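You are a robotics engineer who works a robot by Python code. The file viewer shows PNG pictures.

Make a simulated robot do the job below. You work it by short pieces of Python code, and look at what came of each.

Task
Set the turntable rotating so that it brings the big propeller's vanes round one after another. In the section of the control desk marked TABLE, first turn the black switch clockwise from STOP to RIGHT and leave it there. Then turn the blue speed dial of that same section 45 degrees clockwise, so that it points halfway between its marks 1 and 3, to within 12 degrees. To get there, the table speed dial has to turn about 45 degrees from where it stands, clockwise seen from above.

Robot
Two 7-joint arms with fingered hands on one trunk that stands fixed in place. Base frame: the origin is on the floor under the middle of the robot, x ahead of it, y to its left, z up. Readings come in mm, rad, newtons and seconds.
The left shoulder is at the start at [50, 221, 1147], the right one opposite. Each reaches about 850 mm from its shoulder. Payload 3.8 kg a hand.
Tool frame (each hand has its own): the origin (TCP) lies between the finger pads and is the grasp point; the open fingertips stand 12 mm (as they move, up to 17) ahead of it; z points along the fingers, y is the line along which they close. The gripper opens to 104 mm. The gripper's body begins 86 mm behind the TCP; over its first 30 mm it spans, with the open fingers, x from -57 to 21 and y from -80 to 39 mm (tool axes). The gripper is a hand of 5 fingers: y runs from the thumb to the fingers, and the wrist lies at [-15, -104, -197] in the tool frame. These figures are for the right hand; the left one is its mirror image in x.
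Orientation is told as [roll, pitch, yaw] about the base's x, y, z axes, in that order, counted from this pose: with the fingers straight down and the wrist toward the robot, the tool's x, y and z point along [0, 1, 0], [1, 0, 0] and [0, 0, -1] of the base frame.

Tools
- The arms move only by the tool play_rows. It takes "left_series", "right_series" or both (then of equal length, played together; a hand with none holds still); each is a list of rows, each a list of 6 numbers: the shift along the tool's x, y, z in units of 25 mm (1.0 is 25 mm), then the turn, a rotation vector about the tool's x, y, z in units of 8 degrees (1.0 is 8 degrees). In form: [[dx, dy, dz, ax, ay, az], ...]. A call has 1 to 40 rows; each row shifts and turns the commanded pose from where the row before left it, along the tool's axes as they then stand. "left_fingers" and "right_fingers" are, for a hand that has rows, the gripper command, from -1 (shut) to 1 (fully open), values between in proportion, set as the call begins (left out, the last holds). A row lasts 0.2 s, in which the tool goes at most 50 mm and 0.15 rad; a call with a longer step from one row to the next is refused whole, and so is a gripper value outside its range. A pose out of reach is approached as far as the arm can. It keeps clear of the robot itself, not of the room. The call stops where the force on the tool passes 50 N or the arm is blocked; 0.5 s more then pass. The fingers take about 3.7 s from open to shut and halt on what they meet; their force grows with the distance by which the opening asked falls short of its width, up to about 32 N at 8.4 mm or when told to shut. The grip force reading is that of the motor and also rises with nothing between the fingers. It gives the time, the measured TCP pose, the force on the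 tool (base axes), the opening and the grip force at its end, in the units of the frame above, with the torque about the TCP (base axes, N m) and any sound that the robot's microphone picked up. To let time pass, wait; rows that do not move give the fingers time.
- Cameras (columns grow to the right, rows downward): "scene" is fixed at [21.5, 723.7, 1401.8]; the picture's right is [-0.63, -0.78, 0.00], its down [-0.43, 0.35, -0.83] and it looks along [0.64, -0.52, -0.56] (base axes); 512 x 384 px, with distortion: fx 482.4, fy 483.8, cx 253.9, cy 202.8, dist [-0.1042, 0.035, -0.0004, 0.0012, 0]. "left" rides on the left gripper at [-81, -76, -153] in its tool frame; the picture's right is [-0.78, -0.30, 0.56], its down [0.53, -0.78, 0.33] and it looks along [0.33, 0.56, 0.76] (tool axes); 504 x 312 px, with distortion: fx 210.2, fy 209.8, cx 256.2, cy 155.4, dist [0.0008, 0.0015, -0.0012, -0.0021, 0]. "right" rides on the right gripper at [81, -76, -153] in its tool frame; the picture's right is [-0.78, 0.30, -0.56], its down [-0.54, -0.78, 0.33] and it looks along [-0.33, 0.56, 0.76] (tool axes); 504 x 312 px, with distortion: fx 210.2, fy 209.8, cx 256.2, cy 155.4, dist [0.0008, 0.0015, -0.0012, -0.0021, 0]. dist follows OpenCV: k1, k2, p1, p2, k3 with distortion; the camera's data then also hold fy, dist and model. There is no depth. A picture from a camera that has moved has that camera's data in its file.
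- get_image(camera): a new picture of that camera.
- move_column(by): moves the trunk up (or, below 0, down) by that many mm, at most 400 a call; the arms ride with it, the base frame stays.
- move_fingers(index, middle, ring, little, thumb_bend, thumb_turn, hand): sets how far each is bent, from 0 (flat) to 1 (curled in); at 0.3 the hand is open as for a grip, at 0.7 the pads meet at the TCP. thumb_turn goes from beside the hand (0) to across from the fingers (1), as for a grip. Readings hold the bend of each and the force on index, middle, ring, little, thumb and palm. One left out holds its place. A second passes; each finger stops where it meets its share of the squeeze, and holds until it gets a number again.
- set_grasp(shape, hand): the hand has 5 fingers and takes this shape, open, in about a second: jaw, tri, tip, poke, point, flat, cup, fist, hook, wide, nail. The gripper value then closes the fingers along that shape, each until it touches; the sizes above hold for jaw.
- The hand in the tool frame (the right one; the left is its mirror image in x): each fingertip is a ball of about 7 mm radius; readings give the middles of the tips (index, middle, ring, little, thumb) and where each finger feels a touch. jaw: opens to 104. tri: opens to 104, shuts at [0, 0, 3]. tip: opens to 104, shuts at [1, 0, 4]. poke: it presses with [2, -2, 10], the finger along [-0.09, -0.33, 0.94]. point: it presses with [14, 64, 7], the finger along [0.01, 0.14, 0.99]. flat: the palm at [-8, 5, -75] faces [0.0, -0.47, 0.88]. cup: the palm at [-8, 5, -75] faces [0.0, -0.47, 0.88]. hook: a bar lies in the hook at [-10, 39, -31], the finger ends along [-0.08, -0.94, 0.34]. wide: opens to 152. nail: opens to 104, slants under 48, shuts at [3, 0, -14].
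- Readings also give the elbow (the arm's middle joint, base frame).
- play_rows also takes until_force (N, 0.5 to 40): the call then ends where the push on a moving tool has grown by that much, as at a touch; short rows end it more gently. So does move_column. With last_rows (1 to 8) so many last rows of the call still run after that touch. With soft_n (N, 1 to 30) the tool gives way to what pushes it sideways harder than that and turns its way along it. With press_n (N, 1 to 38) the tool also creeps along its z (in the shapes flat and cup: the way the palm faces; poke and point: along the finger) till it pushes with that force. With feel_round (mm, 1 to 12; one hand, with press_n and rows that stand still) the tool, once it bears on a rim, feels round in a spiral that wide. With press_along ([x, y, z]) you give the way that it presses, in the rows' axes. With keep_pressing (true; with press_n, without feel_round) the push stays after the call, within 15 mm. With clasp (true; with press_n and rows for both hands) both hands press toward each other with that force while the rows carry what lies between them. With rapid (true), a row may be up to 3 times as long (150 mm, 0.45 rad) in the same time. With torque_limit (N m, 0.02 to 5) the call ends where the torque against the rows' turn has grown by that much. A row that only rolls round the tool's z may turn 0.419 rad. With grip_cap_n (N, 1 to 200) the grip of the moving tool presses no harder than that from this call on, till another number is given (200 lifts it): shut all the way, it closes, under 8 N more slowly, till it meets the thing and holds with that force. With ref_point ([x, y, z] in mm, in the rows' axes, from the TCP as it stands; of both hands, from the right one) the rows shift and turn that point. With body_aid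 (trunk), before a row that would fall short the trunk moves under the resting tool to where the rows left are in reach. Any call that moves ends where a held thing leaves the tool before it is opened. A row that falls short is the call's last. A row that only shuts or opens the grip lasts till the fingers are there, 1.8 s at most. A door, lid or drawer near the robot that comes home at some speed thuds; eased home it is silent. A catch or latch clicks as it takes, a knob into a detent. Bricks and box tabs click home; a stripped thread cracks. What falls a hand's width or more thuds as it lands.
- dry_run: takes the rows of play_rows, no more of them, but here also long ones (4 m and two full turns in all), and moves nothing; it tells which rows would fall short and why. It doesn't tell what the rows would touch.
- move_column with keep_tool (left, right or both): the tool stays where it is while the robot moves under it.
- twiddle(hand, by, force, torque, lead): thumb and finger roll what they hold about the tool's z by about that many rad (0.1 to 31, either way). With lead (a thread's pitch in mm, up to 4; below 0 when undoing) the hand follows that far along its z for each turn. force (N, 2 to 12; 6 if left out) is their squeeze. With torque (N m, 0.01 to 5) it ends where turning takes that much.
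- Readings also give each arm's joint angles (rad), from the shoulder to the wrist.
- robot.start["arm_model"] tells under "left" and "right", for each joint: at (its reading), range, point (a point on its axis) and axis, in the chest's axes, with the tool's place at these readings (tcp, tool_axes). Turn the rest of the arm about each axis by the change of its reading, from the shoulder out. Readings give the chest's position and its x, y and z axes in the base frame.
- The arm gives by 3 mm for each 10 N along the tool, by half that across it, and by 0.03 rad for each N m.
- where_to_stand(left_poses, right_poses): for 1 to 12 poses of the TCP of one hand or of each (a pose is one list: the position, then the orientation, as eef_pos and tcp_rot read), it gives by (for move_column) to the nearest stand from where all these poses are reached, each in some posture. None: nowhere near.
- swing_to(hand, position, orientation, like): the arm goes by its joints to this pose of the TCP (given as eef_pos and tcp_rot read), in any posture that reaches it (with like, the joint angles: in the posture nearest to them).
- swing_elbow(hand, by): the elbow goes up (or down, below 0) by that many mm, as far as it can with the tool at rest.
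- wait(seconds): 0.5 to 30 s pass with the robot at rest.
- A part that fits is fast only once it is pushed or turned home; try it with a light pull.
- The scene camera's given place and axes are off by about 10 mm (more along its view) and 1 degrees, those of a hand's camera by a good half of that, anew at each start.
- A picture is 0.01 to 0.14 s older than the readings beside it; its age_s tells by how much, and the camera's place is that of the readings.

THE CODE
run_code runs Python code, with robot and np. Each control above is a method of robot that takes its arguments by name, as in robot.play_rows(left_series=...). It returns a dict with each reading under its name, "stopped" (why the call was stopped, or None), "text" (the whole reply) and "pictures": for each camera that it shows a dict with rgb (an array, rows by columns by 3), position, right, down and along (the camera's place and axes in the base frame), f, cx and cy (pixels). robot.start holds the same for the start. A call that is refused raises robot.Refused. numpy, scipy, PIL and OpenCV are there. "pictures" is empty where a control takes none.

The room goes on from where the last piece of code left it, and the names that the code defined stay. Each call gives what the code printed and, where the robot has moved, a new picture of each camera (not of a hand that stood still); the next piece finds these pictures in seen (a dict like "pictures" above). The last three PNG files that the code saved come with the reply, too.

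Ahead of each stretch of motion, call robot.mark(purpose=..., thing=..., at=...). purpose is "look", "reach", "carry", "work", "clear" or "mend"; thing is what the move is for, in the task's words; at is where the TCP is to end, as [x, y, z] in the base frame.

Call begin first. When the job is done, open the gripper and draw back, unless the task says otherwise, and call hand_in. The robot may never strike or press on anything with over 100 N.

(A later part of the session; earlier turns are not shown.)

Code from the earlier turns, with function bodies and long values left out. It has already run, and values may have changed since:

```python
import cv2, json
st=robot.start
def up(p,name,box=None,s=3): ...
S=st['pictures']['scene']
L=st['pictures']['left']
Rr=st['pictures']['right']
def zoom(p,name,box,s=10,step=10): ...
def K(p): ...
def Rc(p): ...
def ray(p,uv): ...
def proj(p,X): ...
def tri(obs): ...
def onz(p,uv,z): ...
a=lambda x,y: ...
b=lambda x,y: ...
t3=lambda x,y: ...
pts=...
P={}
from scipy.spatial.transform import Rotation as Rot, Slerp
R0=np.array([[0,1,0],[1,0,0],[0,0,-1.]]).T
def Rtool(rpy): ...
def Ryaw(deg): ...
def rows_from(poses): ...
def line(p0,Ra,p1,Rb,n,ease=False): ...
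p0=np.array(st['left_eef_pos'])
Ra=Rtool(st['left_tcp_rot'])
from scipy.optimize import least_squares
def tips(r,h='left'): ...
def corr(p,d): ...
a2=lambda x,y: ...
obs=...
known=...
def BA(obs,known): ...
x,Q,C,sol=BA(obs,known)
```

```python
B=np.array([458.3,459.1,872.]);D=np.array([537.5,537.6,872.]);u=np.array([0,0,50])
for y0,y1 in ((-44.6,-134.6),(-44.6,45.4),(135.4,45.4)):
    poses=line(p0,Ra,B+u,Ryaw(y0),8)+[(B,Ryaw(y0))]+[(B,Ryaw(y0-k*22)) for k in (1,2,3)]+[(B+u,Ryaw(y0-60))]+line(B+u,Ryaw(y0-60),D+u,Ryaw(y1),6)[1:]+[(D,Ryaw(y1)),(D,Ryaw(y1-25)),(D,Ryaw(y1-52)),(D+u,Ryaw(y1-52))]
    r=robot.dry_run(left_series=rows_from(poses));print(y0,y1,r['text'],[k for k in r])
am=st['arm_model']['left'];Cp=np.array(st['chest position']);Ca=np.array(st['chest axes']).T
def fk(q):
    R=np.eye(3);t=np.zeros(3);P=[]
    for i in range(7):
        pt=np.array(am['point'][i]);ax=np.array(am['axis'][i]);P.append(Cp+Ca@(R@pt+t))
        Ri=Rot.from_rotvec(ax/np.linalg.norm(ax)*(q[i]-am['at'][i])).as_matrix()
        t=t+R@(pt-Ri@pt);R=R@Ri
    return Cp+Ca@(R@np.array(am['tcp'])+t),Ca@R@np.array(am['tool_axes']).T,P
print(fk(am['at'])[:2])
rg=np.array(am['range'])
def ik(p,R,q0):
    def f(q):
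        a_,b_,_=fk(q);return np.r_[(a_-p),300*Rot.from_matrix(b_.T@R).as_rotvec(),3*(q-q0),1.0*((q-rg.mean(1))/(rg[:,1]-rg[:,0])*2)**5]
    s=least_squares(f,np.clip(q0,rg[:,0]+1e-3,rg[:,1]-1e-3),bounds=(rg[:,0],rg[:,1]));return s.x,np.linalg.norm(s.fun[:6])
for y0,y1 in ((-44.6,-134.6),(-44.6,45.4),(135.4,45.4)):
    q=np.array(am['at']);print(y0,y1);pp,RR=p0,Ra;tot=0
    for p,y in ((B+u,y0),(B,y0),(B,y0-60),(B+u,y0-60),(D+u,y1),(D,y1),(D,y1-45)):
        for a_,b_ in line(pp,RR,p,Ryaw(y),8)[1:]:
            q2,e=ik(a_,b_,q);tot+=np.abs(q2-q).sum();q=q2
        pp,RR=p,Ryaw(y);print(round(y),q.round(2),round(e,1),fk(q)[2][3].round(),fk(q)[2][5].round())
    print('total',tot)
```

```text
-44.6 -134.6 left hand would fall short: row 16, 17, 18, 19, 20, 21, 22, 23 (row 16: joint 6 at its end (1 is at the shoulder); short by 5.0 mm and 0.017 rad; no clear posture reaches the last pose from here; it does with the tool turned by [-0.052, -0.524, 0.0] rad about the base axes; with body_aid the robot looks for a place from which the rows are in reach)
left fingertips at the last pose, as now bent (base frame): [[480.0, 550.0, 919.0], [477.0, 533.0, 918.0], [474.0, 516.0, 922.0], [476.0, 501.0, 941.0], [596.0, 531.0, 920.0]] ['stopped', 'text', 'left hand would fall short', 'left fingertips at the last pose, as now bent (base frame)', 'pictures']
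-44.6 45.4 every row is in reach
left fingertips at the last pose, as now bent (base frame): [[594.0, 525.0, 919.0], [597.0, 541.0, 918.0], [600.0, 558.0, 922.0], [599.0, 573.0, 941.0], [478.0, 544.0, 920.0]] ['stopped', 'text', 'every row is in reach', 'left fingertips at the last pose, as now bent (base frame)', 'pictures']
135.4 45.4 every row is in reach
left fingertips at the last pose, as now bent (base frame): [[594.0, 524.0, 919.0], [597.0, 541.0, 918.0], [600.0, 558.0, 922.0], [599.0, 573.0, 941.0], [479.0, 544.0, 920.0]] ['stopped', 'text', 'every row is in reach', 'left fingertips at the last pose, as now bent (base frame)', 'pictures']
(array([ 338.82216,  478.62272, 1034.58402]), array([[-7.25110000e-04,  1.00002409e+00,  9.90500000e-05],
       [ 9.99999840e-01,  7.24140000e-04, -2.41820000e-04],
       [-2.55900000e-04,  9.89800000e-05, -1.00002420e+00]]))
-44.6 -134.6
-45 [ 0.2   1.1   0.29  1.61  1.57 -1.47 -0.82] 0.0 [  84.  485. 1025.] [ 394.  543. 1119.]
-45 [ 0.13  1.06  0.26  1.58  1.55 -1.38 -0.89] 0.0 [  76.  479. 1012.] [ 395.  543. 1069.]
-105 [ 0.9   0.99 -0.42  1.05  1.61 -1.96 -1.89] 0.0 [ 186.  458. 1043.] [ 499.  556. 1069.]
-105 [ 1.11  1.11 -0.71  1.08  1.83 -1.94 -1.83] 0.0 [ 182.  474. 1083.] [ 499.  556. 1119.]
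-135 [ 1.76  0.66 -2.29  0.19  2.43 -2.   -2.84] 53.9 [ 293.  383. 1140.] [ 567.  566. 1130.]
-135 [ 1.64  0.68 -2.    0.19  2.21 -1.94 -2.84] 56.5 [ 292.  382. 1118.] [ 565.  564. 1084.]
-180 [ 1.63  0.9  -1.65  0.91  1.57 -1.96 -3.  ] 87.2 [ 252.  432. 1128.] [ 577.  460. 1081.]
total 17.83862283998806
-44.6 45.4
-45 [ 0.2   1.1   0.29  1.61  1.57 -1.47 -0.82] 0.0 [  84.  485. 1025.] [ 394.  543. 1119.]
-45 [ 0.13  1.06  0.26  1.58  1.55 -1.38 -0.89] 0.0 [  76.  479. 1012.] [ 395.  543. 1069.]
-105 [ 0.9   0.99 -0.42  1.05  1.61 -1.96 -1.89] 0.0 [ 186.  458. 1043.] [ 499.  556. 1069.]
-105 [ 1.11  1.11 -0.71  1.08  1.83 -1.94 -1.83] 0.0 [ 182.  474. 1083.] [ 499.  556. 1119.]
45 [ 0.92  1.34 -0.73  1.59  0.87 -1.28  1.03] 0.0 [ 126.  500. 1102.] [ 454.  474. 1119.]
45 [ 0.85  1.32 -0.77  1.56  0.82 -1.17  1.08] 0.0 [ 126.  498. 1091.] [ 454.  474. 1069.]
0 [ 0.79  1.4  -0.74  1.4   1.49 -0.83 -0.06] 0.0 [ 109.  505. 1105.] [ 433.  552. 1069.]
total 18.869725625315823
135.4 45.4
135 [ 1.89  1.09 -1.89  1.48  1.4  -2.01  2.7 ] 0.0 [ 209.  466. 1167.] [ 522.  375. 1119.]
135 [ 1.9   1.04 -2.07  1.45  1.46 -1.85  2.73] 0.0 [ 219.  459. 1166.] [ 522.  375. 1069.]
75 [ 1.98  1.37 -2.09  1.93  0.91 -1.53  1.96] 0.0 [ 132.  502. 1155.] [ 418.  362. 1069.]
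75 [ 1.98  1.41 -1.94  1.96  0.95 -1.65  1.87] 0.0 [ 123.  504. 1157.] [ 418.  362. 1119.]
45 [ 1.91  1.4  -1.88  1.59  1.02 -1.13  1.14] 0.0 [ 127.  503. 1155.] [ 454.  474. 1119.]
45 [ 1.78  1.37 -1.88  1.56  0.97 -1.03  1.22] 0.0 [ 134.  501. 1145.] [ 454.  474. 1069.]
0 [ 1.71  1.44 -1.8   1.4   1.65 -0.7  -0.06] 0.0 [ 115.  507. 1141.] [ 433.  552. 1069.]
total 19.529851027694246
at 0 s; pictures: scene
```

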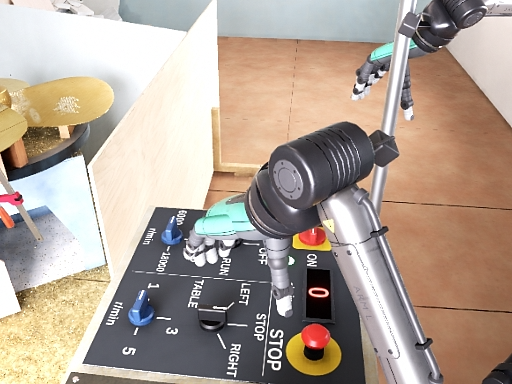

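```python
Sc=corr(S,x[:6]);Lc=corr(L,x[6:12]);zp=x[18]
for k in ('blk_white_in','blk_white_out','blue_white_out'):
    print(k,tri([(Sc,pts[k][0]),(Lc,pts[k][1])]))
for n,uv in dict(bl_nl=a(882,444),bl_nr=a(1138,467),bl_fl=a(890,400),blue_nl=a(290,460),blue_nr=a(354,463),blue_fl=a(355,272),blue_fr=a(418,276)).items():
    print(n,onz(Sc,uv,881).round(1))
for n,uv in dict(dl=a(252,495),dr=a(492,480),kl=a(900,570),kr=a(1122,575)).items(): print(n,onz(Sc,uv,853).round(1))
```

```text
blk_white_in (array([456.63529502, 457.40442278, 881.04825219]), [0.3, 0.3])
blk_white_out (array([443.8428406 , 441.33411079, 878.59919748]), [0.0, 0.0])
blue_white_out (array([554.31665672, 520.39184382, 880.62984729]), [0.0, 0.0])
bl_nl [467.  476.8 881. ]
bl_nr [436.5 447.1 881. ]
bl_fl [474.5 470.2 881. ]
blue_nl [524.5 555.3 881. ]
blue_nr [517.4 547.3 881. ]
blue_fl [557.3 525.6 881. ]
blue_fr [549.6 517.5 881. ]
dl [548.  554.8 853. ]
dr [525.4 520.5 853. ]
kl [464.7 477.  853. ]
kr [440.5 448.6 853. ]
at 0 s; pictures: none, as the robot has not moved
```

```python
def brief(r):
    for k in r:
        if k in('text','pictures') or (k.startswith('right') and k not in('right_eef_pos','right_force')) or k=='chest axes': continue
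        print(k,':',np.round(r[k],3).tolist() if isinstance(r[k],np.ndarray) else r[k])
robot.mark(purpose='reach',thing='black switch of the TABLE section',at=[457,459,872])
r=robot.set_grasp(shape='tri',hand='left');print(r['left_fingertips'],r['stopped'])
cmd=(np.array([457,459,920.]),Ryaw(135.2))
r1=robot.play_rows(left_series=rows_from(line(p0,Ra,*cmd,21,ease=True)),left_fingers=-0.2)
brief(r1)
up(r1['pictures']['left'],'a.png',s=3);up(r1['pictures']['scene'],'b.png',s=3)
```

```text
[[-8.1, 57.8, 3.4], [9.9, 59.4, 4.2], [25.1, -7.6, -50.4], [36.2, -9.6, -54.6], [-0.6, -59.4, 1.6]] None
stopped : None
time : 5.8
left_eef_pos : [455.8, 458.5, 920.2]
left_tcp_rot : [-0.003, -0.003, 2.363]
left_force : [-1.0, 0.2, -0.2]
left_ft_torque : [-0.01, 0.01, 0.01]
left_gripper_width : 40.1
left_gripper_force : 0.2
left_shape : tri
left_bend : [0.54, 0.54, 0.95, 0.96, 0.55, 1.0]
left_finger forces : [0.1, 0.1, 0.0, 0.0, 0.0, 0.1]
left_fingertips : [[-9.5, 27.6, 4.3], [8.5, 27.8, 3.8], [24.7, -6.9, -55.5], [36.4, -8.3, -62.7], [0.5, -28.7, 3.1]]
left_joint angles : [-0.785, 2.264, 0.524, 1.497, 1.761, -1.71, 2.702]
left_elbow : [225.2, 436.6, 1247.6]
right_eef_pos : [512.9, 33.0, 1074.4]
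right_force : [-0.6, 0.0, -1.1]
left joints allow a turn about the tool's z of : [5.411, -0.698]
trunk travel left (down, up) : [-225.0, 231.0]
chest position : [10.0, -0.4, 1152.9]
Traceback (most recent call last):
  File "code8", line 11, in <module>
    up(r1['pictures']['left'],'a.png',s=3);up(r1['pictures']['scene'],'b.png',s=3)
       ~~~~~~~~~~~~~~^^^^^^^^
KeyError: 'left'
at 6 s; pictures: scene, left
```

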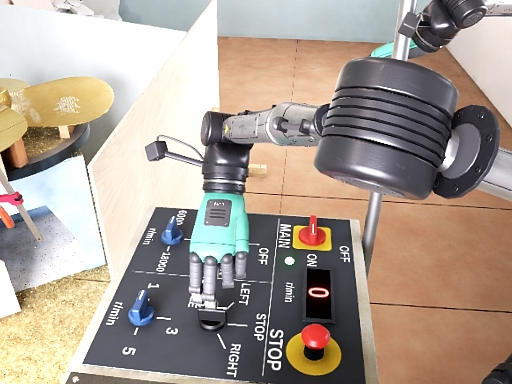

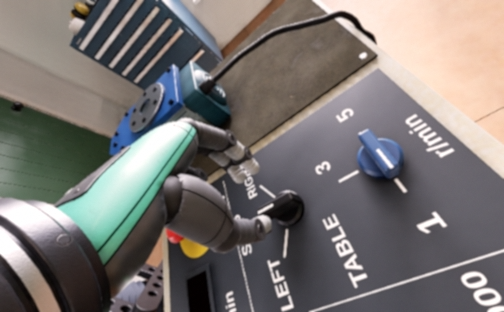

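```python
L1=seen['left'];S1=seen['scene']
print({k:v for k,v in L1.items() if k!='rgb'})
zoom(L1,'a.png',(225,140,345,275),s=9)
zoom(L1,'b.png',(305,60,455,240),s=7)
zoom(S1,'c.png',(170,250,290,360),s=10)
```

```text
{'position': array([ 567.7,  463. , 1071.6]), 'right': array([ 0.7556,  0.3447, -0.5571]), 'down': array([ 0.1747, -0.9257, -0.3356]), 'along': array([-0.6313,  0.1562, -0.7596]), 'f': 210.2, 'cx': 256.2, 'cy': 155.4, 'fy': 209.8, 'dist': array([ 0.0008,  0.0015, -0.0012, -0.0021,  0.    ]), 'model': 'radial', 'age_s': 0.029}
at 6 s; pictures: a.png, b.png, c.png
```

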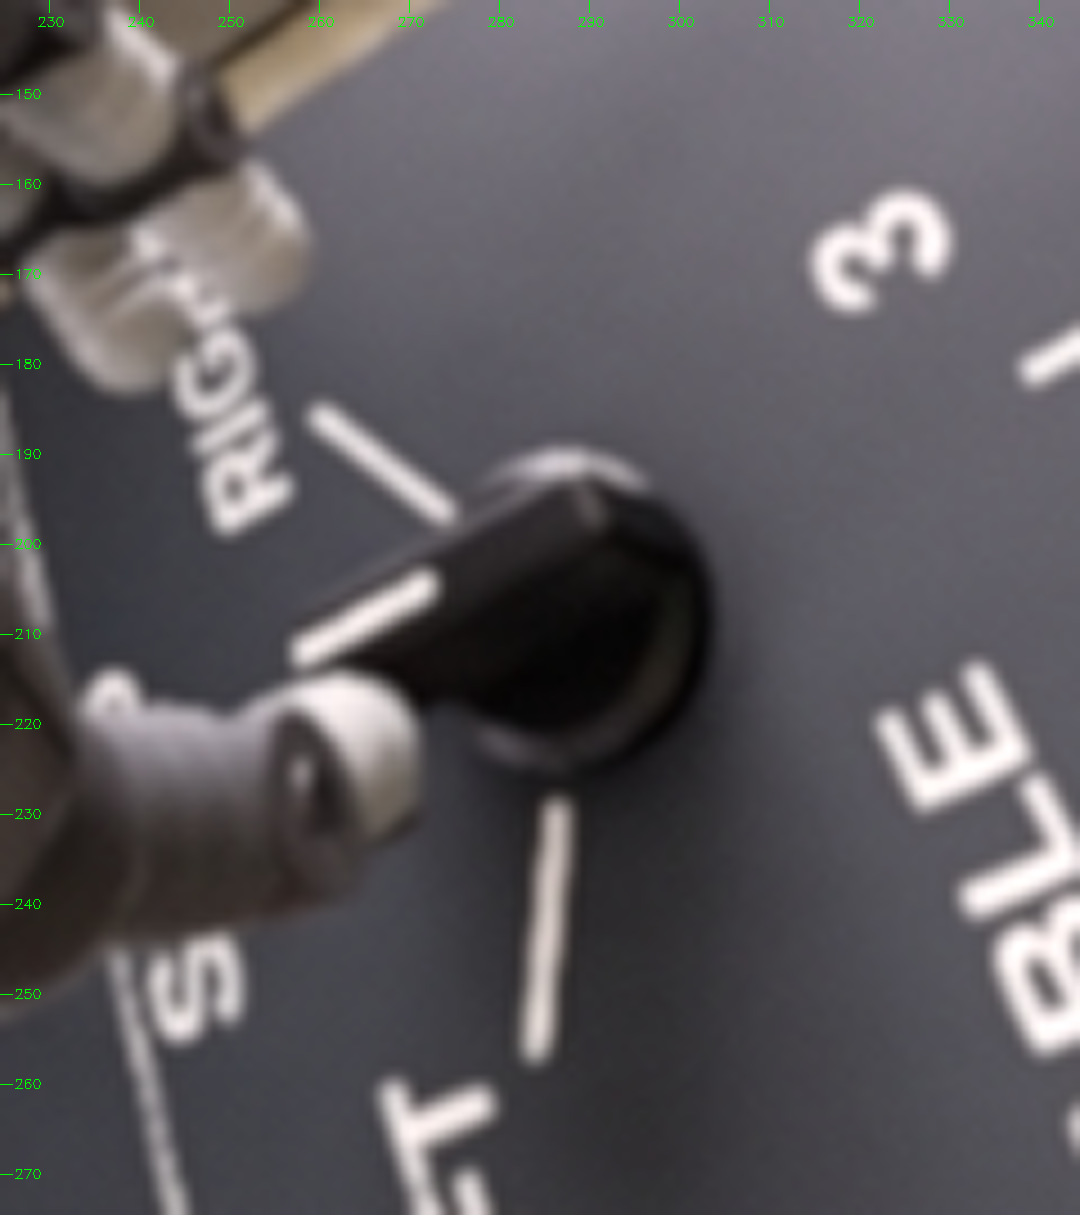

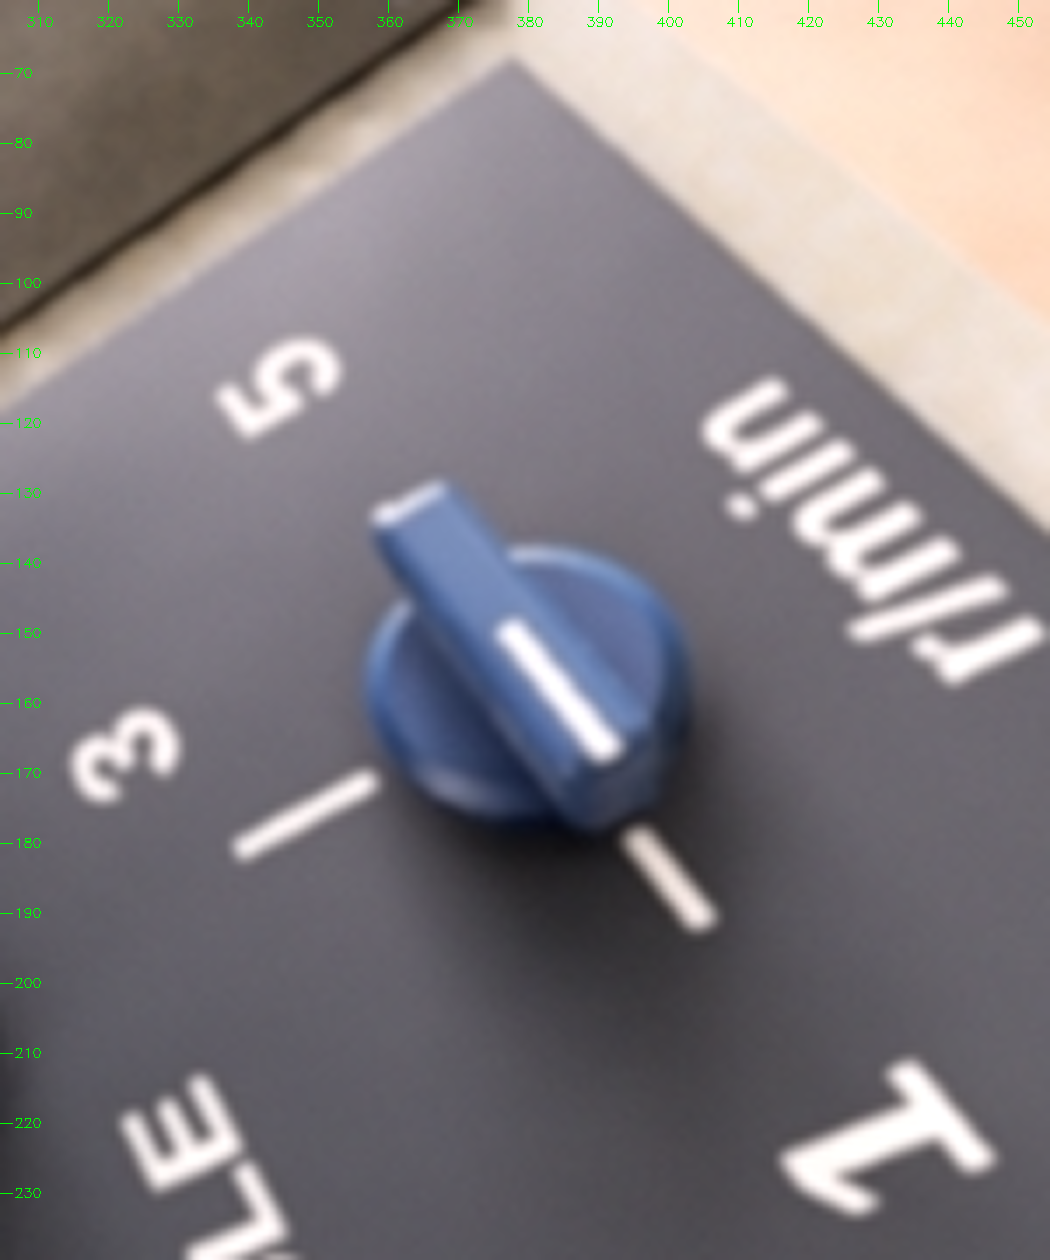

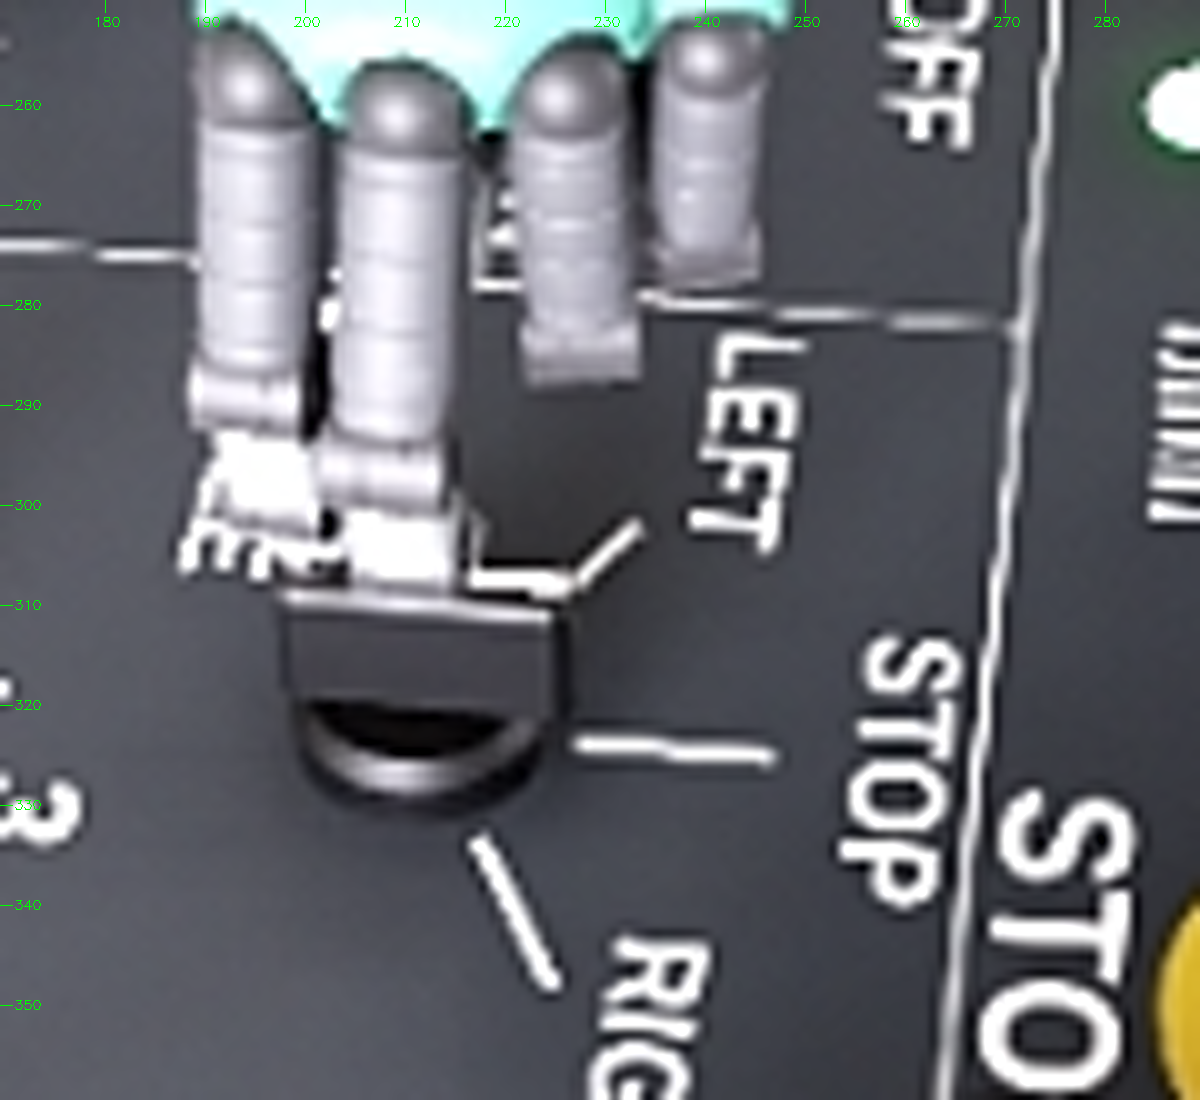

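```python
c1=lambda x,y:(225+x/9-.5,140+y/9-.5);c2=lambda x,y:(305+x/7-.5,60+y/7-.5)
obs2=obs+[(1,L1,'rightout',c1(312,410)),(1,L1,'leftout',c1(536,1061)),(1,L1,'leftin',c1(558,798)),(1,L,'leftin',b(857,416)),
(1,L1,'3out',c2(236,853)),(1,L1,'3in',c2(376,778)),(1,L1,'corner',c2(512,57)),(1,L1,'n3',c2(125,755)),(1,L1,'n5',c2(281,386)),
(1,L1,'1in',c2(632,832)),(1,L1,'1out',c2(707,926)),(1,L,'1out',b(432,278)),(1,L,'1in',b(413,333))]
print(proj(corr(L1,x[6:12]),tips(r1)).round(1))
known2=known+[(1,L1,tips(r1)[0],c1(243,248)),(1,L1,tips(r1)[1],c1(132,330))]
for kn in (known,known2):
    x,Q,C,sol=BA(obs2,kn)
    def isect(ls):
        A=np.zeros((2,2));bb=np.zeros(2)
        for p_,q_ in ls:
            d=(q_-p_)/np.linalg.norm(q_-p_);M=np.eye(2)-np.outer(d,d);A+=M;bb+=M@p_
        return np.linalg.solve(A,bb)
    hd=lambda v:round(float(np.degrees(np.arctan2(v[1],v[0]))),1)
    Bc=isect([(Q[k+'in'],Q[k+'out']) for k in('left','stop','right')]);Dc=isect([(Q[k+'in'],Q[k+'out']) for k in '135'])
    print(Bc,Dc,(Q['1out']+Q['5out'])/2,[(k,hd(Q[k+'out']-Bc),np.linalg.norm(Q[k+'out']-Bc).round(1)) for k in('left','stop','right')],[(k,hd(Q[k+'out']-Dc),np.linalg.norm(Q[k+'out']-Dc).round(1)) for k in '135'])
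    Sc=corr(S,x[:6]);Lc=corr(L,x[6:12]);L1c=corr(L1,x[6:12]);zp=x[18]
    for k,uv in (('blk_white_in',c1(436,578)),('blk_white_out',c1(293,657)),('blue_white_out',c2(611,754))):
        print(k,tri([(Sc,pts[k][0]),(Lc,pts[k][1]),(L1c,uv)]))
```

```text
[[254.3 170.7]
 [240.3 179.5]
 [185.7 209.2]
 [167.2 216.8]
 [263.3 229.8]]
cost 13.648622592008257 z 848.7484459026214 +- 1.990839746322011
[[-10.02  -1.29  -4.01   0.19   0.37  -0.15]
 [  2.21  -2.22 -10.37   0.4   -0.45  -0.1 ]
 [ -2.17  -1.27  -3.56   0.38  -0.39  -0.41]]
[455.93052626 460.14984947] [535.00540274 538.37384579] [534.73472176 537.87374184] [('left', -74.8, np.float64(54.5)), ('stop', -134.4, np.float64(54.4)), ('right', 165.0, np.float64(54.2))] [('1', -45.9, np.float64(38.3)), ('3', -134.7, np.float64(46.8)), ('5', 135.8, np.float64(38.0))]
blk_white_in (array([454.65269841, 458.45723222, 882.47371314]), [0.3, 0.2, 0.1])
blk_white_out (array([439.94416204, 442.96874809, 882.69662795]), [0.7, 1.1, 0.6])
blue_white_out (array([551.05468168, 521.47484992, 882.94265352]), [0.2, 0.3, 0.2])
cost 17.122629892433974 z 845.2948281623945 +- 1.4540023501457575
[[ -9.59  -3.    -7.26  -0.     0.33  -0.25]
 [  5.19  -0.6  -10.     0.52  -0.65  -0.19]
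 [ -1.18  -0.42  -2.27   0.4   -0.3   -0.47]]
[456.57081831 459.85244819] [536.13638077 538.82330419] [535.85926902 538.32651112] [('left', -74.6, np.float64(54.7)), ('stop', -134.4, np.float64(54.9)), ('right', 165.1, np.float64(54.6))] [('1', -45.9, np.float64(38.5)), ('3', -134.6, np.float64(47.1)), ('5', 135.8, np.float64(38.2))]
blk_white_in (array([455.31870295, 458.15599972, 879.11634105]), [0.3, 0.1, 0.2])
blk_white_out (array([440.50038646, 442.52750365, 879.35450837]), [0.6, 1.0, 0.6])
blue_white_out (array([552.41855199, 521.81341146, 879.59497055]), [0.3, 0.2, 0.2])
at 6 s; pictures: none, as the robot has not moved
```

```python
def cur(r): return np.array(r['left_eef_pos'],float),Rtool(r['left_tcp_rot'])
B=np.array([456.3,460.0,872.])
r2=robot.play_rows(left_series=rows_from(line(*cur(r1),B,Ryaw(135.4),6,ease=True)),left_fingers=-0.45)
brief(r2)
if r2['stopped'] is None and np.linalg.norm(r2['left_force'])<4:
    r3=robot.play_rows(left_series=[[0]*6],left_fingers=-1,grip_cap_n=20)
    print(r3['text'])
```

```text
stopped : None
time : 7.3
left_eef_pos : [457.7, 460.0, 870.8]
left_tcp_rot : [0.0, 0.002, 2.361]
left_force : [-0.2, 0.1, -0.2]
left_ft_torque : [-0.01, 0.01, 0.03]
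left_gripper_width : 27.4
left_gripper_force : 0.0
left_shape : tri
left_bend : [0.59, 0.59, 0.95, 0.96, 0.6, 1.0]
left_finger forces : [0.0, 0.0, 0.1, 0.0, 0.0, 0.0]
left_fingertips : [[-7.5, 21.0, 4.9], [9.1, 21.6, 5.1], [24.3, -6.4, -54.2], [36.4, -8.3, -62.7], [-0.2, -22.5, 2.7]]
left_joint angles : [-0.895, 2.283, 0.522, 1.468, 1.754, -1.607, 2.728]
left_elbow : [237.9, 436.5, 1230.3]
right_eef_pos : [513.2, 33.0, 1074.3]
right_force : [0.4, -0.2, -0.2]
left joints allow a turn about the tool's z of : [2.269, -0.698]
trunk travel left (down, up) : [-225.0, 231.0]
chest position : [10.3, -0.5, 1152.8]
time: 9.0
left_eef_pos: [457.7, 459.7, 870.7]
left_tcp_rot: [0.0, 0.003, 2.359]
left_force: [0.3, -1.0, -0.3]
left_mean force: [-0.06, 0.02, 0.2]
left_ft_torque: [0.02, 0.03, 0.0]
left_gripper_width: 5.9
left_gripper_force: 20.2
left_shape: tri
left_bend: [0.68, 0.68, 0.98, 0.99, 0.67, 1.0]
left_finger forces: [9.2, 10.1, 0.0, 0.0, 19.9, 0.0]
left_fingertips: [[-8.6, 10.4, 3.5], [8.5, 10.2, 4.0], [25.4, -7.0, -59.8], [35.8, -7.2, -66.2], [-0.2, -12.5, 3.2]]
left_touch: [[-9.5, 4.8, 3.6], [9.1, 4.6, 3.9], -, -, [0.2, -7.0, 3.7]]
left_joint angles: [-0.895, 2.283, 0.522, 1.468, 1.754, -1.607, 2.728]
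left_elbow: [237.9, 436.5, 1230.3]
right_eef_pos: [513.2, 32.9, 1074.4]
right_tcp_rot: [0.0, 0.001, 0.001]
right_force: [0.7, -0.8, 0.5]
right_mean force: [0.14, 0.02, -0.08]
right_ft_torque: [0.03, -0.02, -0.01]
right_gripper_width: 103.7
right_gripper_force: 0.0
right_shape: jaw
right_bend: [0.3, 0.3, 0.3, 0.3, 0.3, 0.97]
right_finger forces: [0.0, 0.1, 0.0, 0.0, 0.0, 0.0]
right_fingertips: [[5.6, 58.4, 3.4], [-10.8, 58.7, 3.7], [-27.9, 58.9, -0.1], [-42.8, 57.0, -18.6], [-0.3, -58.8, 1.8]]
right_joint angles: [2.04, 0.365, -1.564, 1.73, -1.88, 1.513, -1.77]
right_elbow: [317.5, -297.7, 1238.0]
left joints allow a turn about the tool's z of: [2.269, -0.698]
trunk travel left (down, up): [-225.0, 231.0]
chest position: [10.2, -0.5, 1152.8]
chest axes: [[0.99, -0.0001, -0.141], [0.0001, 1.0, -0.0001], [0.141, 0.0001, 0.99]]
at 9 s; pictures: scene, left
```

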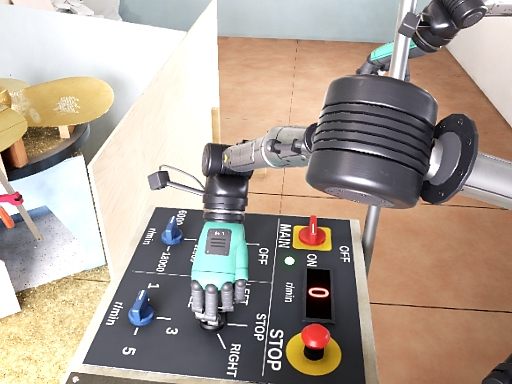

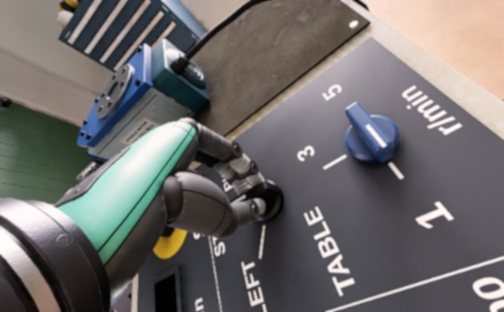

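```python
robot.mark(purpose='work',thing='black switch of the TABLE section',at=[458,459,871])
steps=[3]+[6]*9+[3]
r4=robot.play_rows(left_series=[[0,0,0,0,0,s/8] for s in steps],ref_point=[0.5,-1.1,0],torque_limit=0.6)
print(r4['text'])
gl=robot.get_image(camera='left');gs=robot.get_image(camera='scene')
print(gl.keys())
L4=gl['pictures']['left'];S4=gs['pictures']['scene']
zoom(L4,'a.png',(200,120,340,270),s=8);zoom(S4,'b.png',(160,250,350,384),s=7)
```

```text
time: 11.6
left_eef_pos: [458.8, 460.1, 870.7]
left_tcp_rot: [0.001, 0.005, 1.314]
left_force: [0.1, 0.7, 1.2]
left_ft_torque: [0.02, 0.04, -0.02]
left_gripper_width: 5.4
left_gripper_force: 20.1
left_shape: tri
left_bend: [0.68, 0.68, 1.0, 1.0, 0.67, 1.0]
left_finger forces: [9.3, 10.3, 0.0, 0.0, 19.5, 0.0]
left_fingertips: [[-8.6, 10.4, 3.5], [9.4, 9.3, 4.1], [24.5, -3.7, -65.7], [37.3, -4.7, -69.4], [-0.9, -12.0, 3.0]]
left_touch: [[-10.3, 5.9, 3.2], [8.4, 5.0, 4.7], -, -, [-0.7, -7.3, 2.4]]
left_joint angles: [-0.539, 2.026, 0.264, 1.937, 1.124, -1.286, 2.107]
left_elbow: [158.1, 478.6, 1236.5]
right_eef_pos: [512.6, 32.3, 1074.0]
right_tcp_rot: [0.0, 0.001, 0.001]
right_force: [-0.4, 0.0, -0.2]
right_ft_torque: [0.01, 0.02, -0.03]
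right_gripper_width: 103.7
right_gripper_force: 0.1
right_shape: jaw
right_bend: [0.3, 0.3, 0.3, 0.3, 0.3, 0.97]
right_finger forces: [0.0, 0.1, 0.0, 0.1, 0.0, 0.1]
right_fingertips: [[5.6, 58.4, 3.4], [-10.8, 58.7, 3.7], [-27.9, 58.9, -0.1], [-42.8, 57.0, -18.6], [-0.3, -58.8, 1.8]]
right_joint angles: [2.04, 0.365, -1.564, 1.73, -1.88, 1.513, -1.77]
right_elbow: [317.5, -297.7, 1238.0]
left joints allow a turn about the tool's z of: [1.222, -1.745]
trunk travel left (down, up): [-225.0, 231.0]
chest position: [10.1, -0.6, 1152.9]
chest axes: [[0.99, -0.0001, -0.1408], [0.0001, 1.0, 0.0], [0.1408, 0.0, 0.99]]
dict_keys(['stopped', 'text', 'taken', 'pictures'])
at 12 s; pictures: scene, left, a.png, b.png
```

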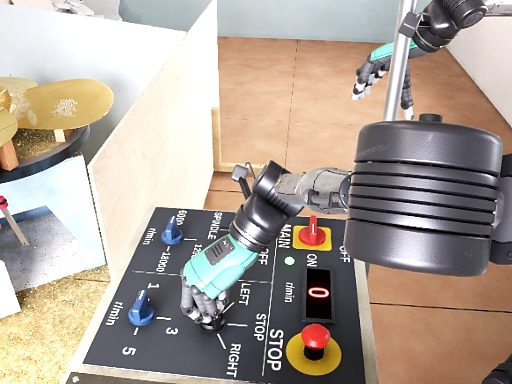

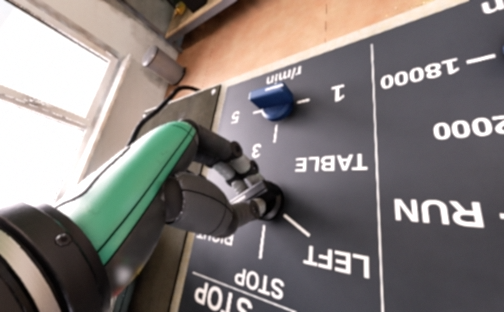

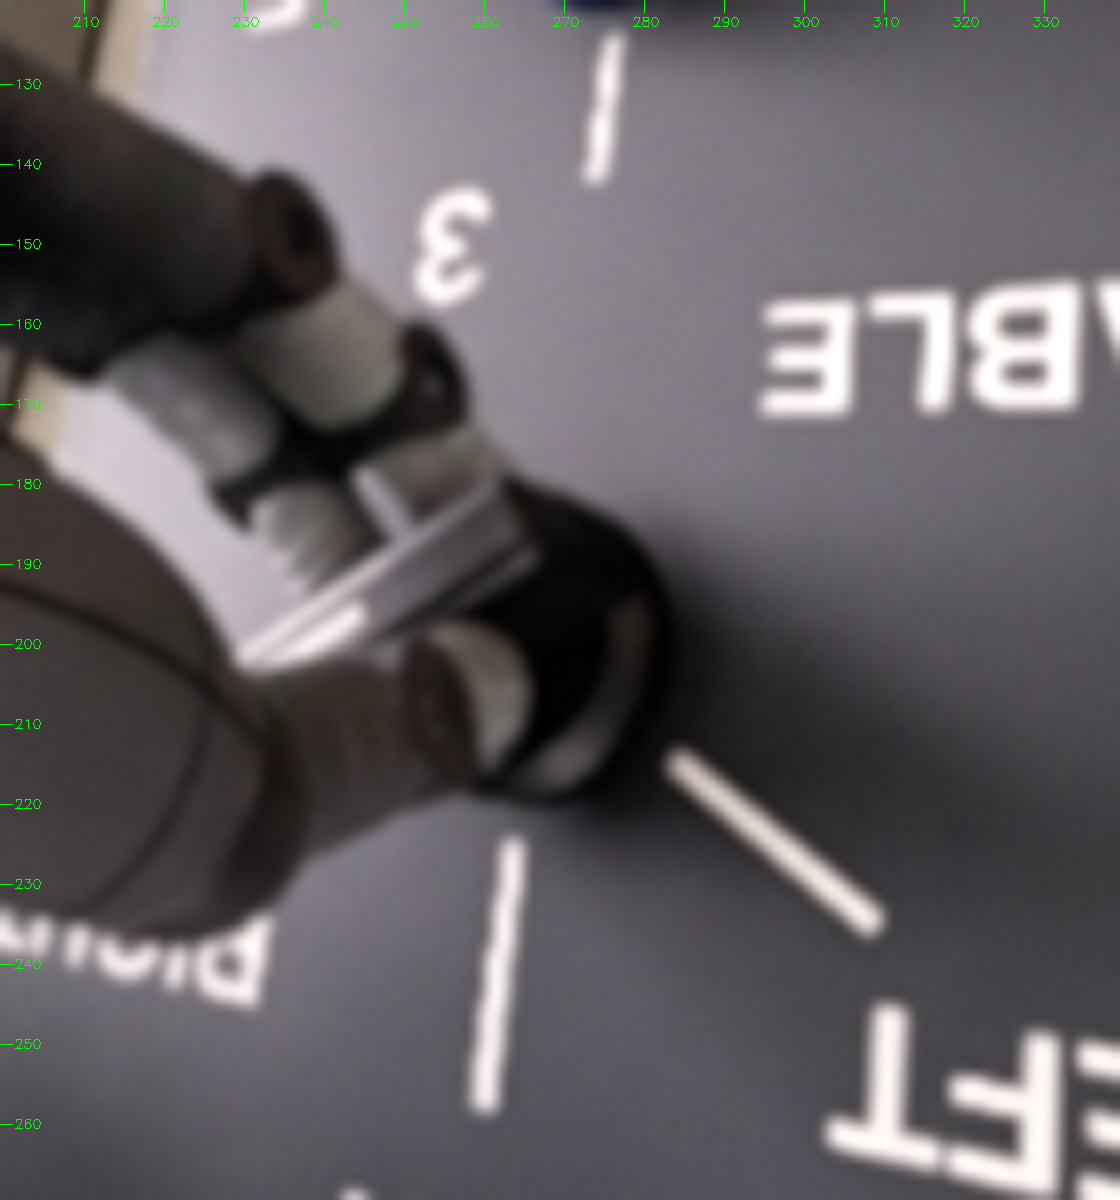

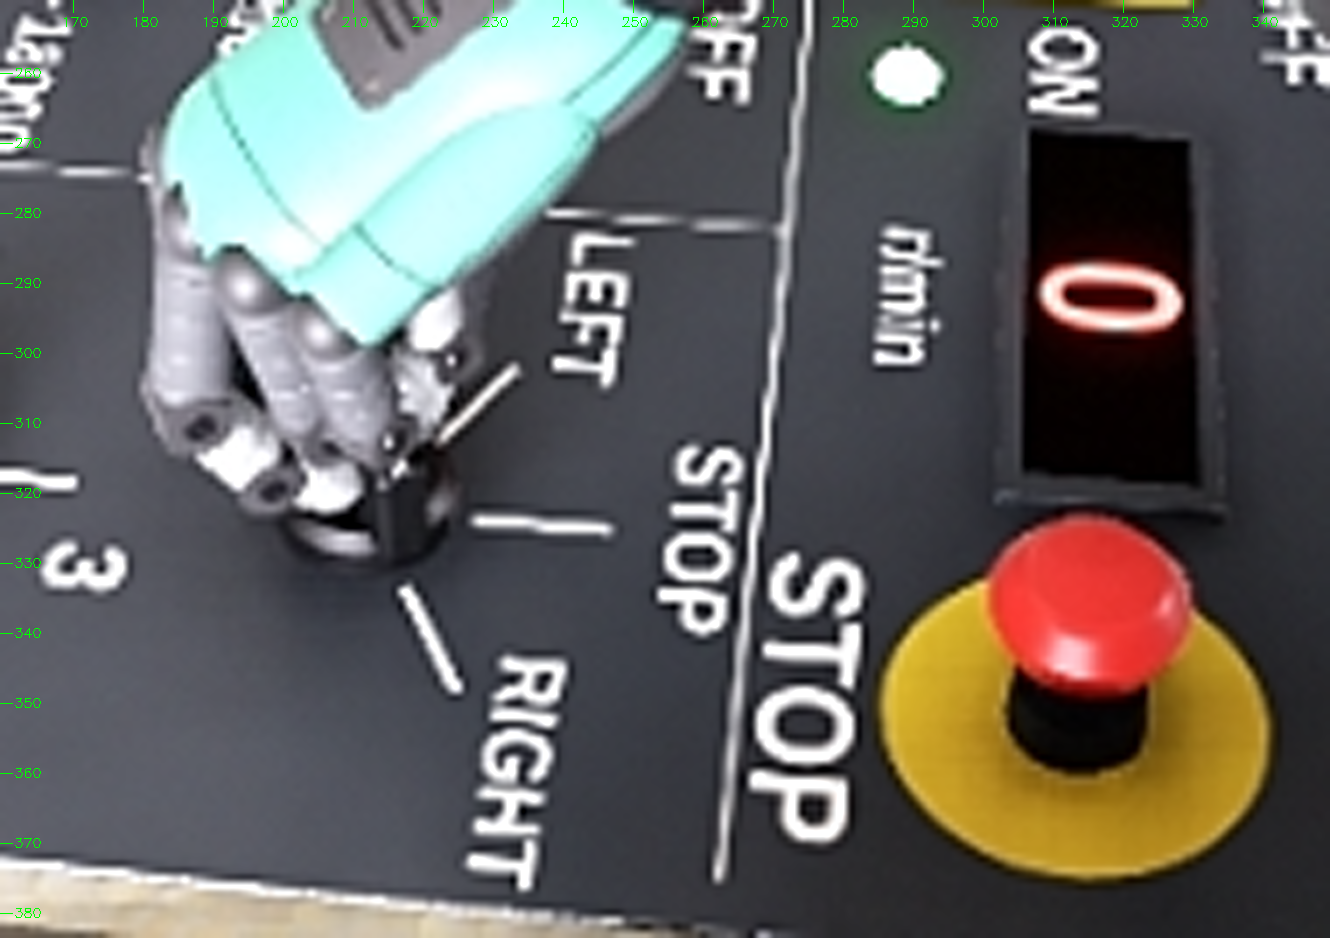

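```python
c4=lambda x,y:(200+x/8-.5,120+y/8-.5)
obs3=obs2+[(1,L4,'3in',c4(615,33)),(1,L4,'3out',c4(594,184)),(1,L4,'stopin',c4(513,839)),(1,L4,'stopout',c4(485,1112)),(1,L4,'leftin',c4(671,757)),(1,L4,'leftout',c4(881,928))]
x,Q,C,sol=BA(obs3,known2)
Bc=isect([(Q[k+'in'],Q[k+'out']) for k in('left','stop','right')]);Dc=isect([(Q[k+'in'],Q[k+'out']) for k in '135']);zp=x[18]
print(Bc,Dc,(Q['1out']+Q['5out'])/2)
L4c=corr(L4,x[6:12])
print(hd(onz(L4c,c4(238,658),zp+33)-onz(L4c,c4(495,485),zp+33)), hd(Q['rightout']-Bc))
L1c=corr(L1,x[6:12]);w0=onz(L1c,c2(506,624),zp+34);w1=onz(L1c,c2(611,754),zp+34);print(w0,w1,hd(w1-w0))
```

```text
cost 19.584427772952505 z 844.3726881528901 +- 1.3370628292087303
[[-10.63  -3.67  -8.53  -0.07   0.43  -0.3 ]
 [  4.14  -0.38 -10.22   0.5   -0.43  -0.16]
 [ -0.48   0.05  -2.07   0.38  -0.28  -0.53]]
[456.31660452 459.76748112] [536.34780692 538.52843279] [535.90657789 538.19616478]
167.0 165.2
[537.59456664 536.31064798 878.37268815] [552.17594156 521.77250483 878.37268815] -44.9
at 12 s; pictures: none, as the robot has not moved
```

```python
robot.mark(purpose='clear',thing='black switch of the TABLE section',at=[459,460,871])
r5=robot.play_rows(left_series=[[0]*6],left_fingers=-0.42)
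print(r5['left_gripper_width'],r5['left_finger forces'],r5['stopped'])
D=np.array([537.2,538.0,871.])
def arc(pa,Ra_,pb,Rb_,h,n):
    t=np.linspace(0,1,400)
    s=np.clip((t-0.13)/0.74,0,1);s=3*s**2-2*s**3
    Pp=pa[None]+(pb-pa)[None]*s[:,None];Pp[:,2]+=h*np.sin(np.pi*t)
    l=np.r_[0,np.cumsum(np.linalg.norm(np.diff(Pp,axis=0),axis=1))];l/=l[-1]
    u_=np.linspace(0,1,n+1);u_=0.4*u_+0.6*(3*u_**2-2*u_**3)
    sl=Slerp([0,1],Rot.from_matrix([Ra_,Rb_]))
    return [(np.array([np.interp(v,l,Pp[:,i]) for i in range(3)]),sl(float(np.clip(np.interp(v,l,s),0,1))).as_matrix()) for v in u_]
ps=arc(*cur(r5),D,Ryaw(45.2),58,16)
print(np.array([p for p,_ in ps]).round())
if r5['left_gripper_width']>24:
    robot.mark(purpose='reach',thing='blue speed dial of the TABLE section',at=D.tolist())
    r6=robot.play_rows(left_series=rows_from(ps));brief(r6)
```

```text
31.6 [0.0, 0.0, 0.0, 0.0, 0.1, 0.0] None
[[459. 460. 870.]
 [459. 460. 876.]
 [459. 460. 885.]
 [459. 460. 895.]
 [462. 463. 906.]
 [468. 469. 916.]
 [477. 478. 923.]
 [487. 488. 927.]
 [498. 499. 929.]
 [509. 510. 927.]
 [519. 520. 923.]
 [528. 529. 917.]
 [534. 535. 907.]
 [537. 538. 896.]
 [537. 538. 885.]
 [537. 538. 877.]
 [537. 538. 871.]]
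stopped : None
time : 17.1
left_eef_pos : [536.2, 538.4, 872.1]
left_tcp_rot : [-0.002, 0.0, 0.787]
left_force : [-0.5, -0.2, 0.3]
left_ft_torque : [0.0, -0.01, 0.01]
left_gripper_width : 31.6
left_gripper_force : 0.0
left_shape : tri
left_bend : [0.58, 0.59, 0.95, 0.96, 0.58, 1.0]
left_finger forces : [0.1, 0.0, 0.0, 0.0, 0.1, 0.0]
left_fingertips : [[-7.9, 21.6, 3.7], [8.6, 21.9, 4.9], [25.5, -6.6, -55.0], [36.0, -8.3, -61.8], [-0.1, -22.8, 3.7]]
left_joint angles : [-0.627, 1.983, 0.291, 1.573, 1.168, -0.792, 1.377]
left_elbow : [157.6, 485.2, 1216.5]
right_eef_pos : [512.8, 32.6, 1073.9]
right_force : [-0.3, -0.4, 0.2]
left joints allow a turn about the tool's z of : [0.524, -1.396]
trunk travel left (down, up) : [-225.0, 231.0]
chest position : [10.3, -0.4, 1152.8]
at 17 s; pictures: scene, left
```

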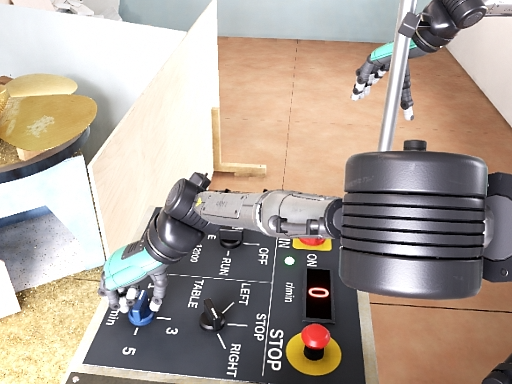

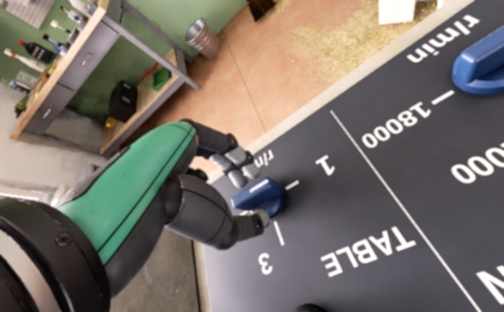

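```python
steps=[3]+[5.6]*7+[3]
print(sum(steps))
print(robot.dry_run(left_series=[[0,0,0,0,0,s/8] for s in steps+[5,5]])['text'])
q=np.array(r6['left_joint angles'])
for y in range(45,-15,-5):
    q,e=ik(D,Ryaw(y),q);print(y,q.round(2),round(e,1),fk(q)[2][3].round())
```

```text
45.199999999999996
every row is in reach
left fingertips at the last pose, as now bent (base frame): [[557.0, 526.0, 868.0], [560.0, 542.0, 868.0], [534.0, 563.0, 927.0], [535.0, 574.0, 934.0], [514.0, 541.0, 869.0]]
45 [-0.64  2.    0.29  1.56  1.18 -0.78  1.37] 0.0 [ 160.  483. 1219.]
40 [-0.62  1.97  0.28  1.56  1.19 -0.73  1.27] 0.0 [ 153.  487. 1216.]
35 [-0.6   1.94  0.27  1.56  1.22 -0.68  1.15] 0.0 [ 147.  490. 1212.]
30 [-0.58  1.92  0.26  1.55  1.27 -0.63  1.01] 0.0 [ 141.  492. 1209.]
25 [-0.58  1.9   0.26  1.53  1.33 -0.59  0.85] 0.0 [ 137.  495. 1205.]
20 [-0.58  1.87  0.27  1.52  1.42 -0.56  0.68] 0.0 [ 133.  497. 1201.]
15 [-0.59  1.85  0.3   1.49  1.52 -0.54  0.49] 0.0 [ 130.  499. 1195.]
10 [-0.62  1.83  0.34  1.46  1.64 -0.54  0.28] 0.0 [ 128.  500. 1190.]
5 [-0.66  1.82  0.39  1.43  1.77 -0.54  0.08] 0.0 [ 127.  501. 1185.]
0 [-0.71  1.81  0.45  1.4   1.9  -0.55 -0.13] 0.0 [ 128.  501. 1181.]
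-5 [-0.77  1.81  0.51  1.35  2.03 -0.58 -0.33] 0.0 [ 130.  501. 1178.]
-10 [-0.82  1.82  0.56  1.31  2.15 -0.62 -0.52] 0.0 [ 134.  500. 1176.]
at 19 s; pictures: scene
```

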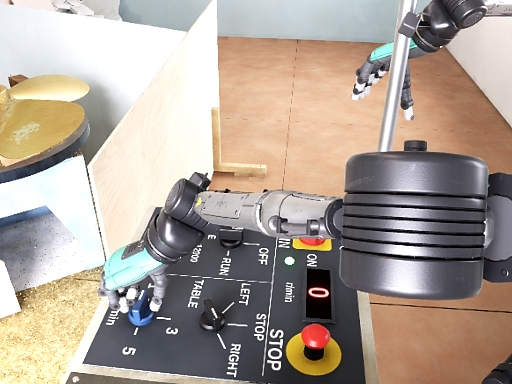

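```python
r7=robot.play_rows(left_series=[[0]*6],left_fingers=-1,grip_cap_n=20);brief(r7)
ff=r7['left_finger forces'];ft=np.array(r7['left_fingertips'])
yc=((ft[0,1]+ft[1,1])/2+ft[4,1])/2;print('yc',yc)
if r7['stopped'] is None and min(ff[0],ff[1])>4 and ff[4]>10:
    robot.mark(purpose='work',thing='blue speed dial of the TABLE section',at=D.tolist())
    steps=[2.5]+[5]*8+[2.5]
    r8=robot.play_rows(left_series=[[0,0,0,0,0,s/8] for s in steps],ref_point=[-0.5,float(yc),0],torque_limit=0.6);brief(r8)
    L8=robot.get_image(camera='left')['pictures']['left']
    zoom(L8,'a.png',(200,120,340,270),s=8)
```

```text
stopped : None
time : 23.2
left_eef_pos : [536.5, 538.3, 872.0]
left_tcp_rot : [-0.004, 0.0, 0.787]
left_force : [0.8, -0.5, 0.5]
left_mean force : [0.48, 0.46, 0.11]
left_ft_torque : [0.03, -0.05, -0.01]
left_gripper_width : 9.2
left_gripper_force : 19.4
left_shape : tri
left_bend : [0.67, 0.68, 0.98, 0.99, 0.67, 1.0]
left_finger forces : [10.1, 8.0, 0.1, 0.1, 17.0, 0.0]
left_fingertips : [[-8.2, 11.0, 4.1], [10.4, 10.6, 3.0], [25.4, -7.0, -60.5], [35.8, -8.2, -65.5], [-0.7, -10.5, 1.8]]
left_touch : [[-7.3, 7.5, 4.3], [9.6, 7.1, 2.9], None, None, [0.2, -4.7, 2.0]]
left_joint angles : [-0.627, 1.983, 0.291, 1.573, 1.166, -0.791, 1.379]
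left_elbow : [157.6, 485.2, 1216.5]
right_eef_pos : [512.8, 32.6, 1073.9]
right_force : [-0.1, -0.8, -0.1]
left joints allow a turn about the tool's z of : [0.524, -1.396]
trunk travel left (down, up) : [-225.0, 231.0]
chest position : [10.4, -0.4, 1152.8]
yc 0.15000000000000036
stopped : None
time : 26.2
left_eef_pos : [536.6, 538.0, 871.9]
left_tcp_rot : [0.0, -0.006, 0.007]
left_force : [1.1, -0.4, 0.5]
left_ft_torque : [0.0, -0.02, -0.01]
left_gripper_width : 6.8
left_gripper_force : 20.1
left_shape : tri
left_bend : [0.67, 0.67, 1.0, 1.0, 0.67, 1.0]
left_finger forces : [10.5, 8.4, 0.0, 0.0, 18.1, 0.1]
left_fingertips : [[-9.6, 10.1, 3.6], [8.2, 11.0, 4.0], [25.3, -3.7, -66.2], [37.2, -4.7, -70.9], [-0.8, -11.7, 2.6]]
left_touch : [[-8.9, 5.9, 4.7], [8.7, 6.9, 3.2], None, None, [-0.1, -6.4, 3.0]]
left_joint angles : [-0.67, 1.794, 0.421, 1.415, 1.868, -0.552, -0.106]
left_elbow : [126.5, 503.7, 1180.4]
right_eef_pos : [514.0, 32.9, 1074.7]
right_force : [-0.8, -0.5, -0.4]
left joints allow a turn about the tool's z of : [0.873, 0.0]
trunk travel left (down, up) : [-225.0, 231.0]
chest position : [10.4, -0.1, 1152.8]
at 26 s; pictures: scene, left, a.png
```

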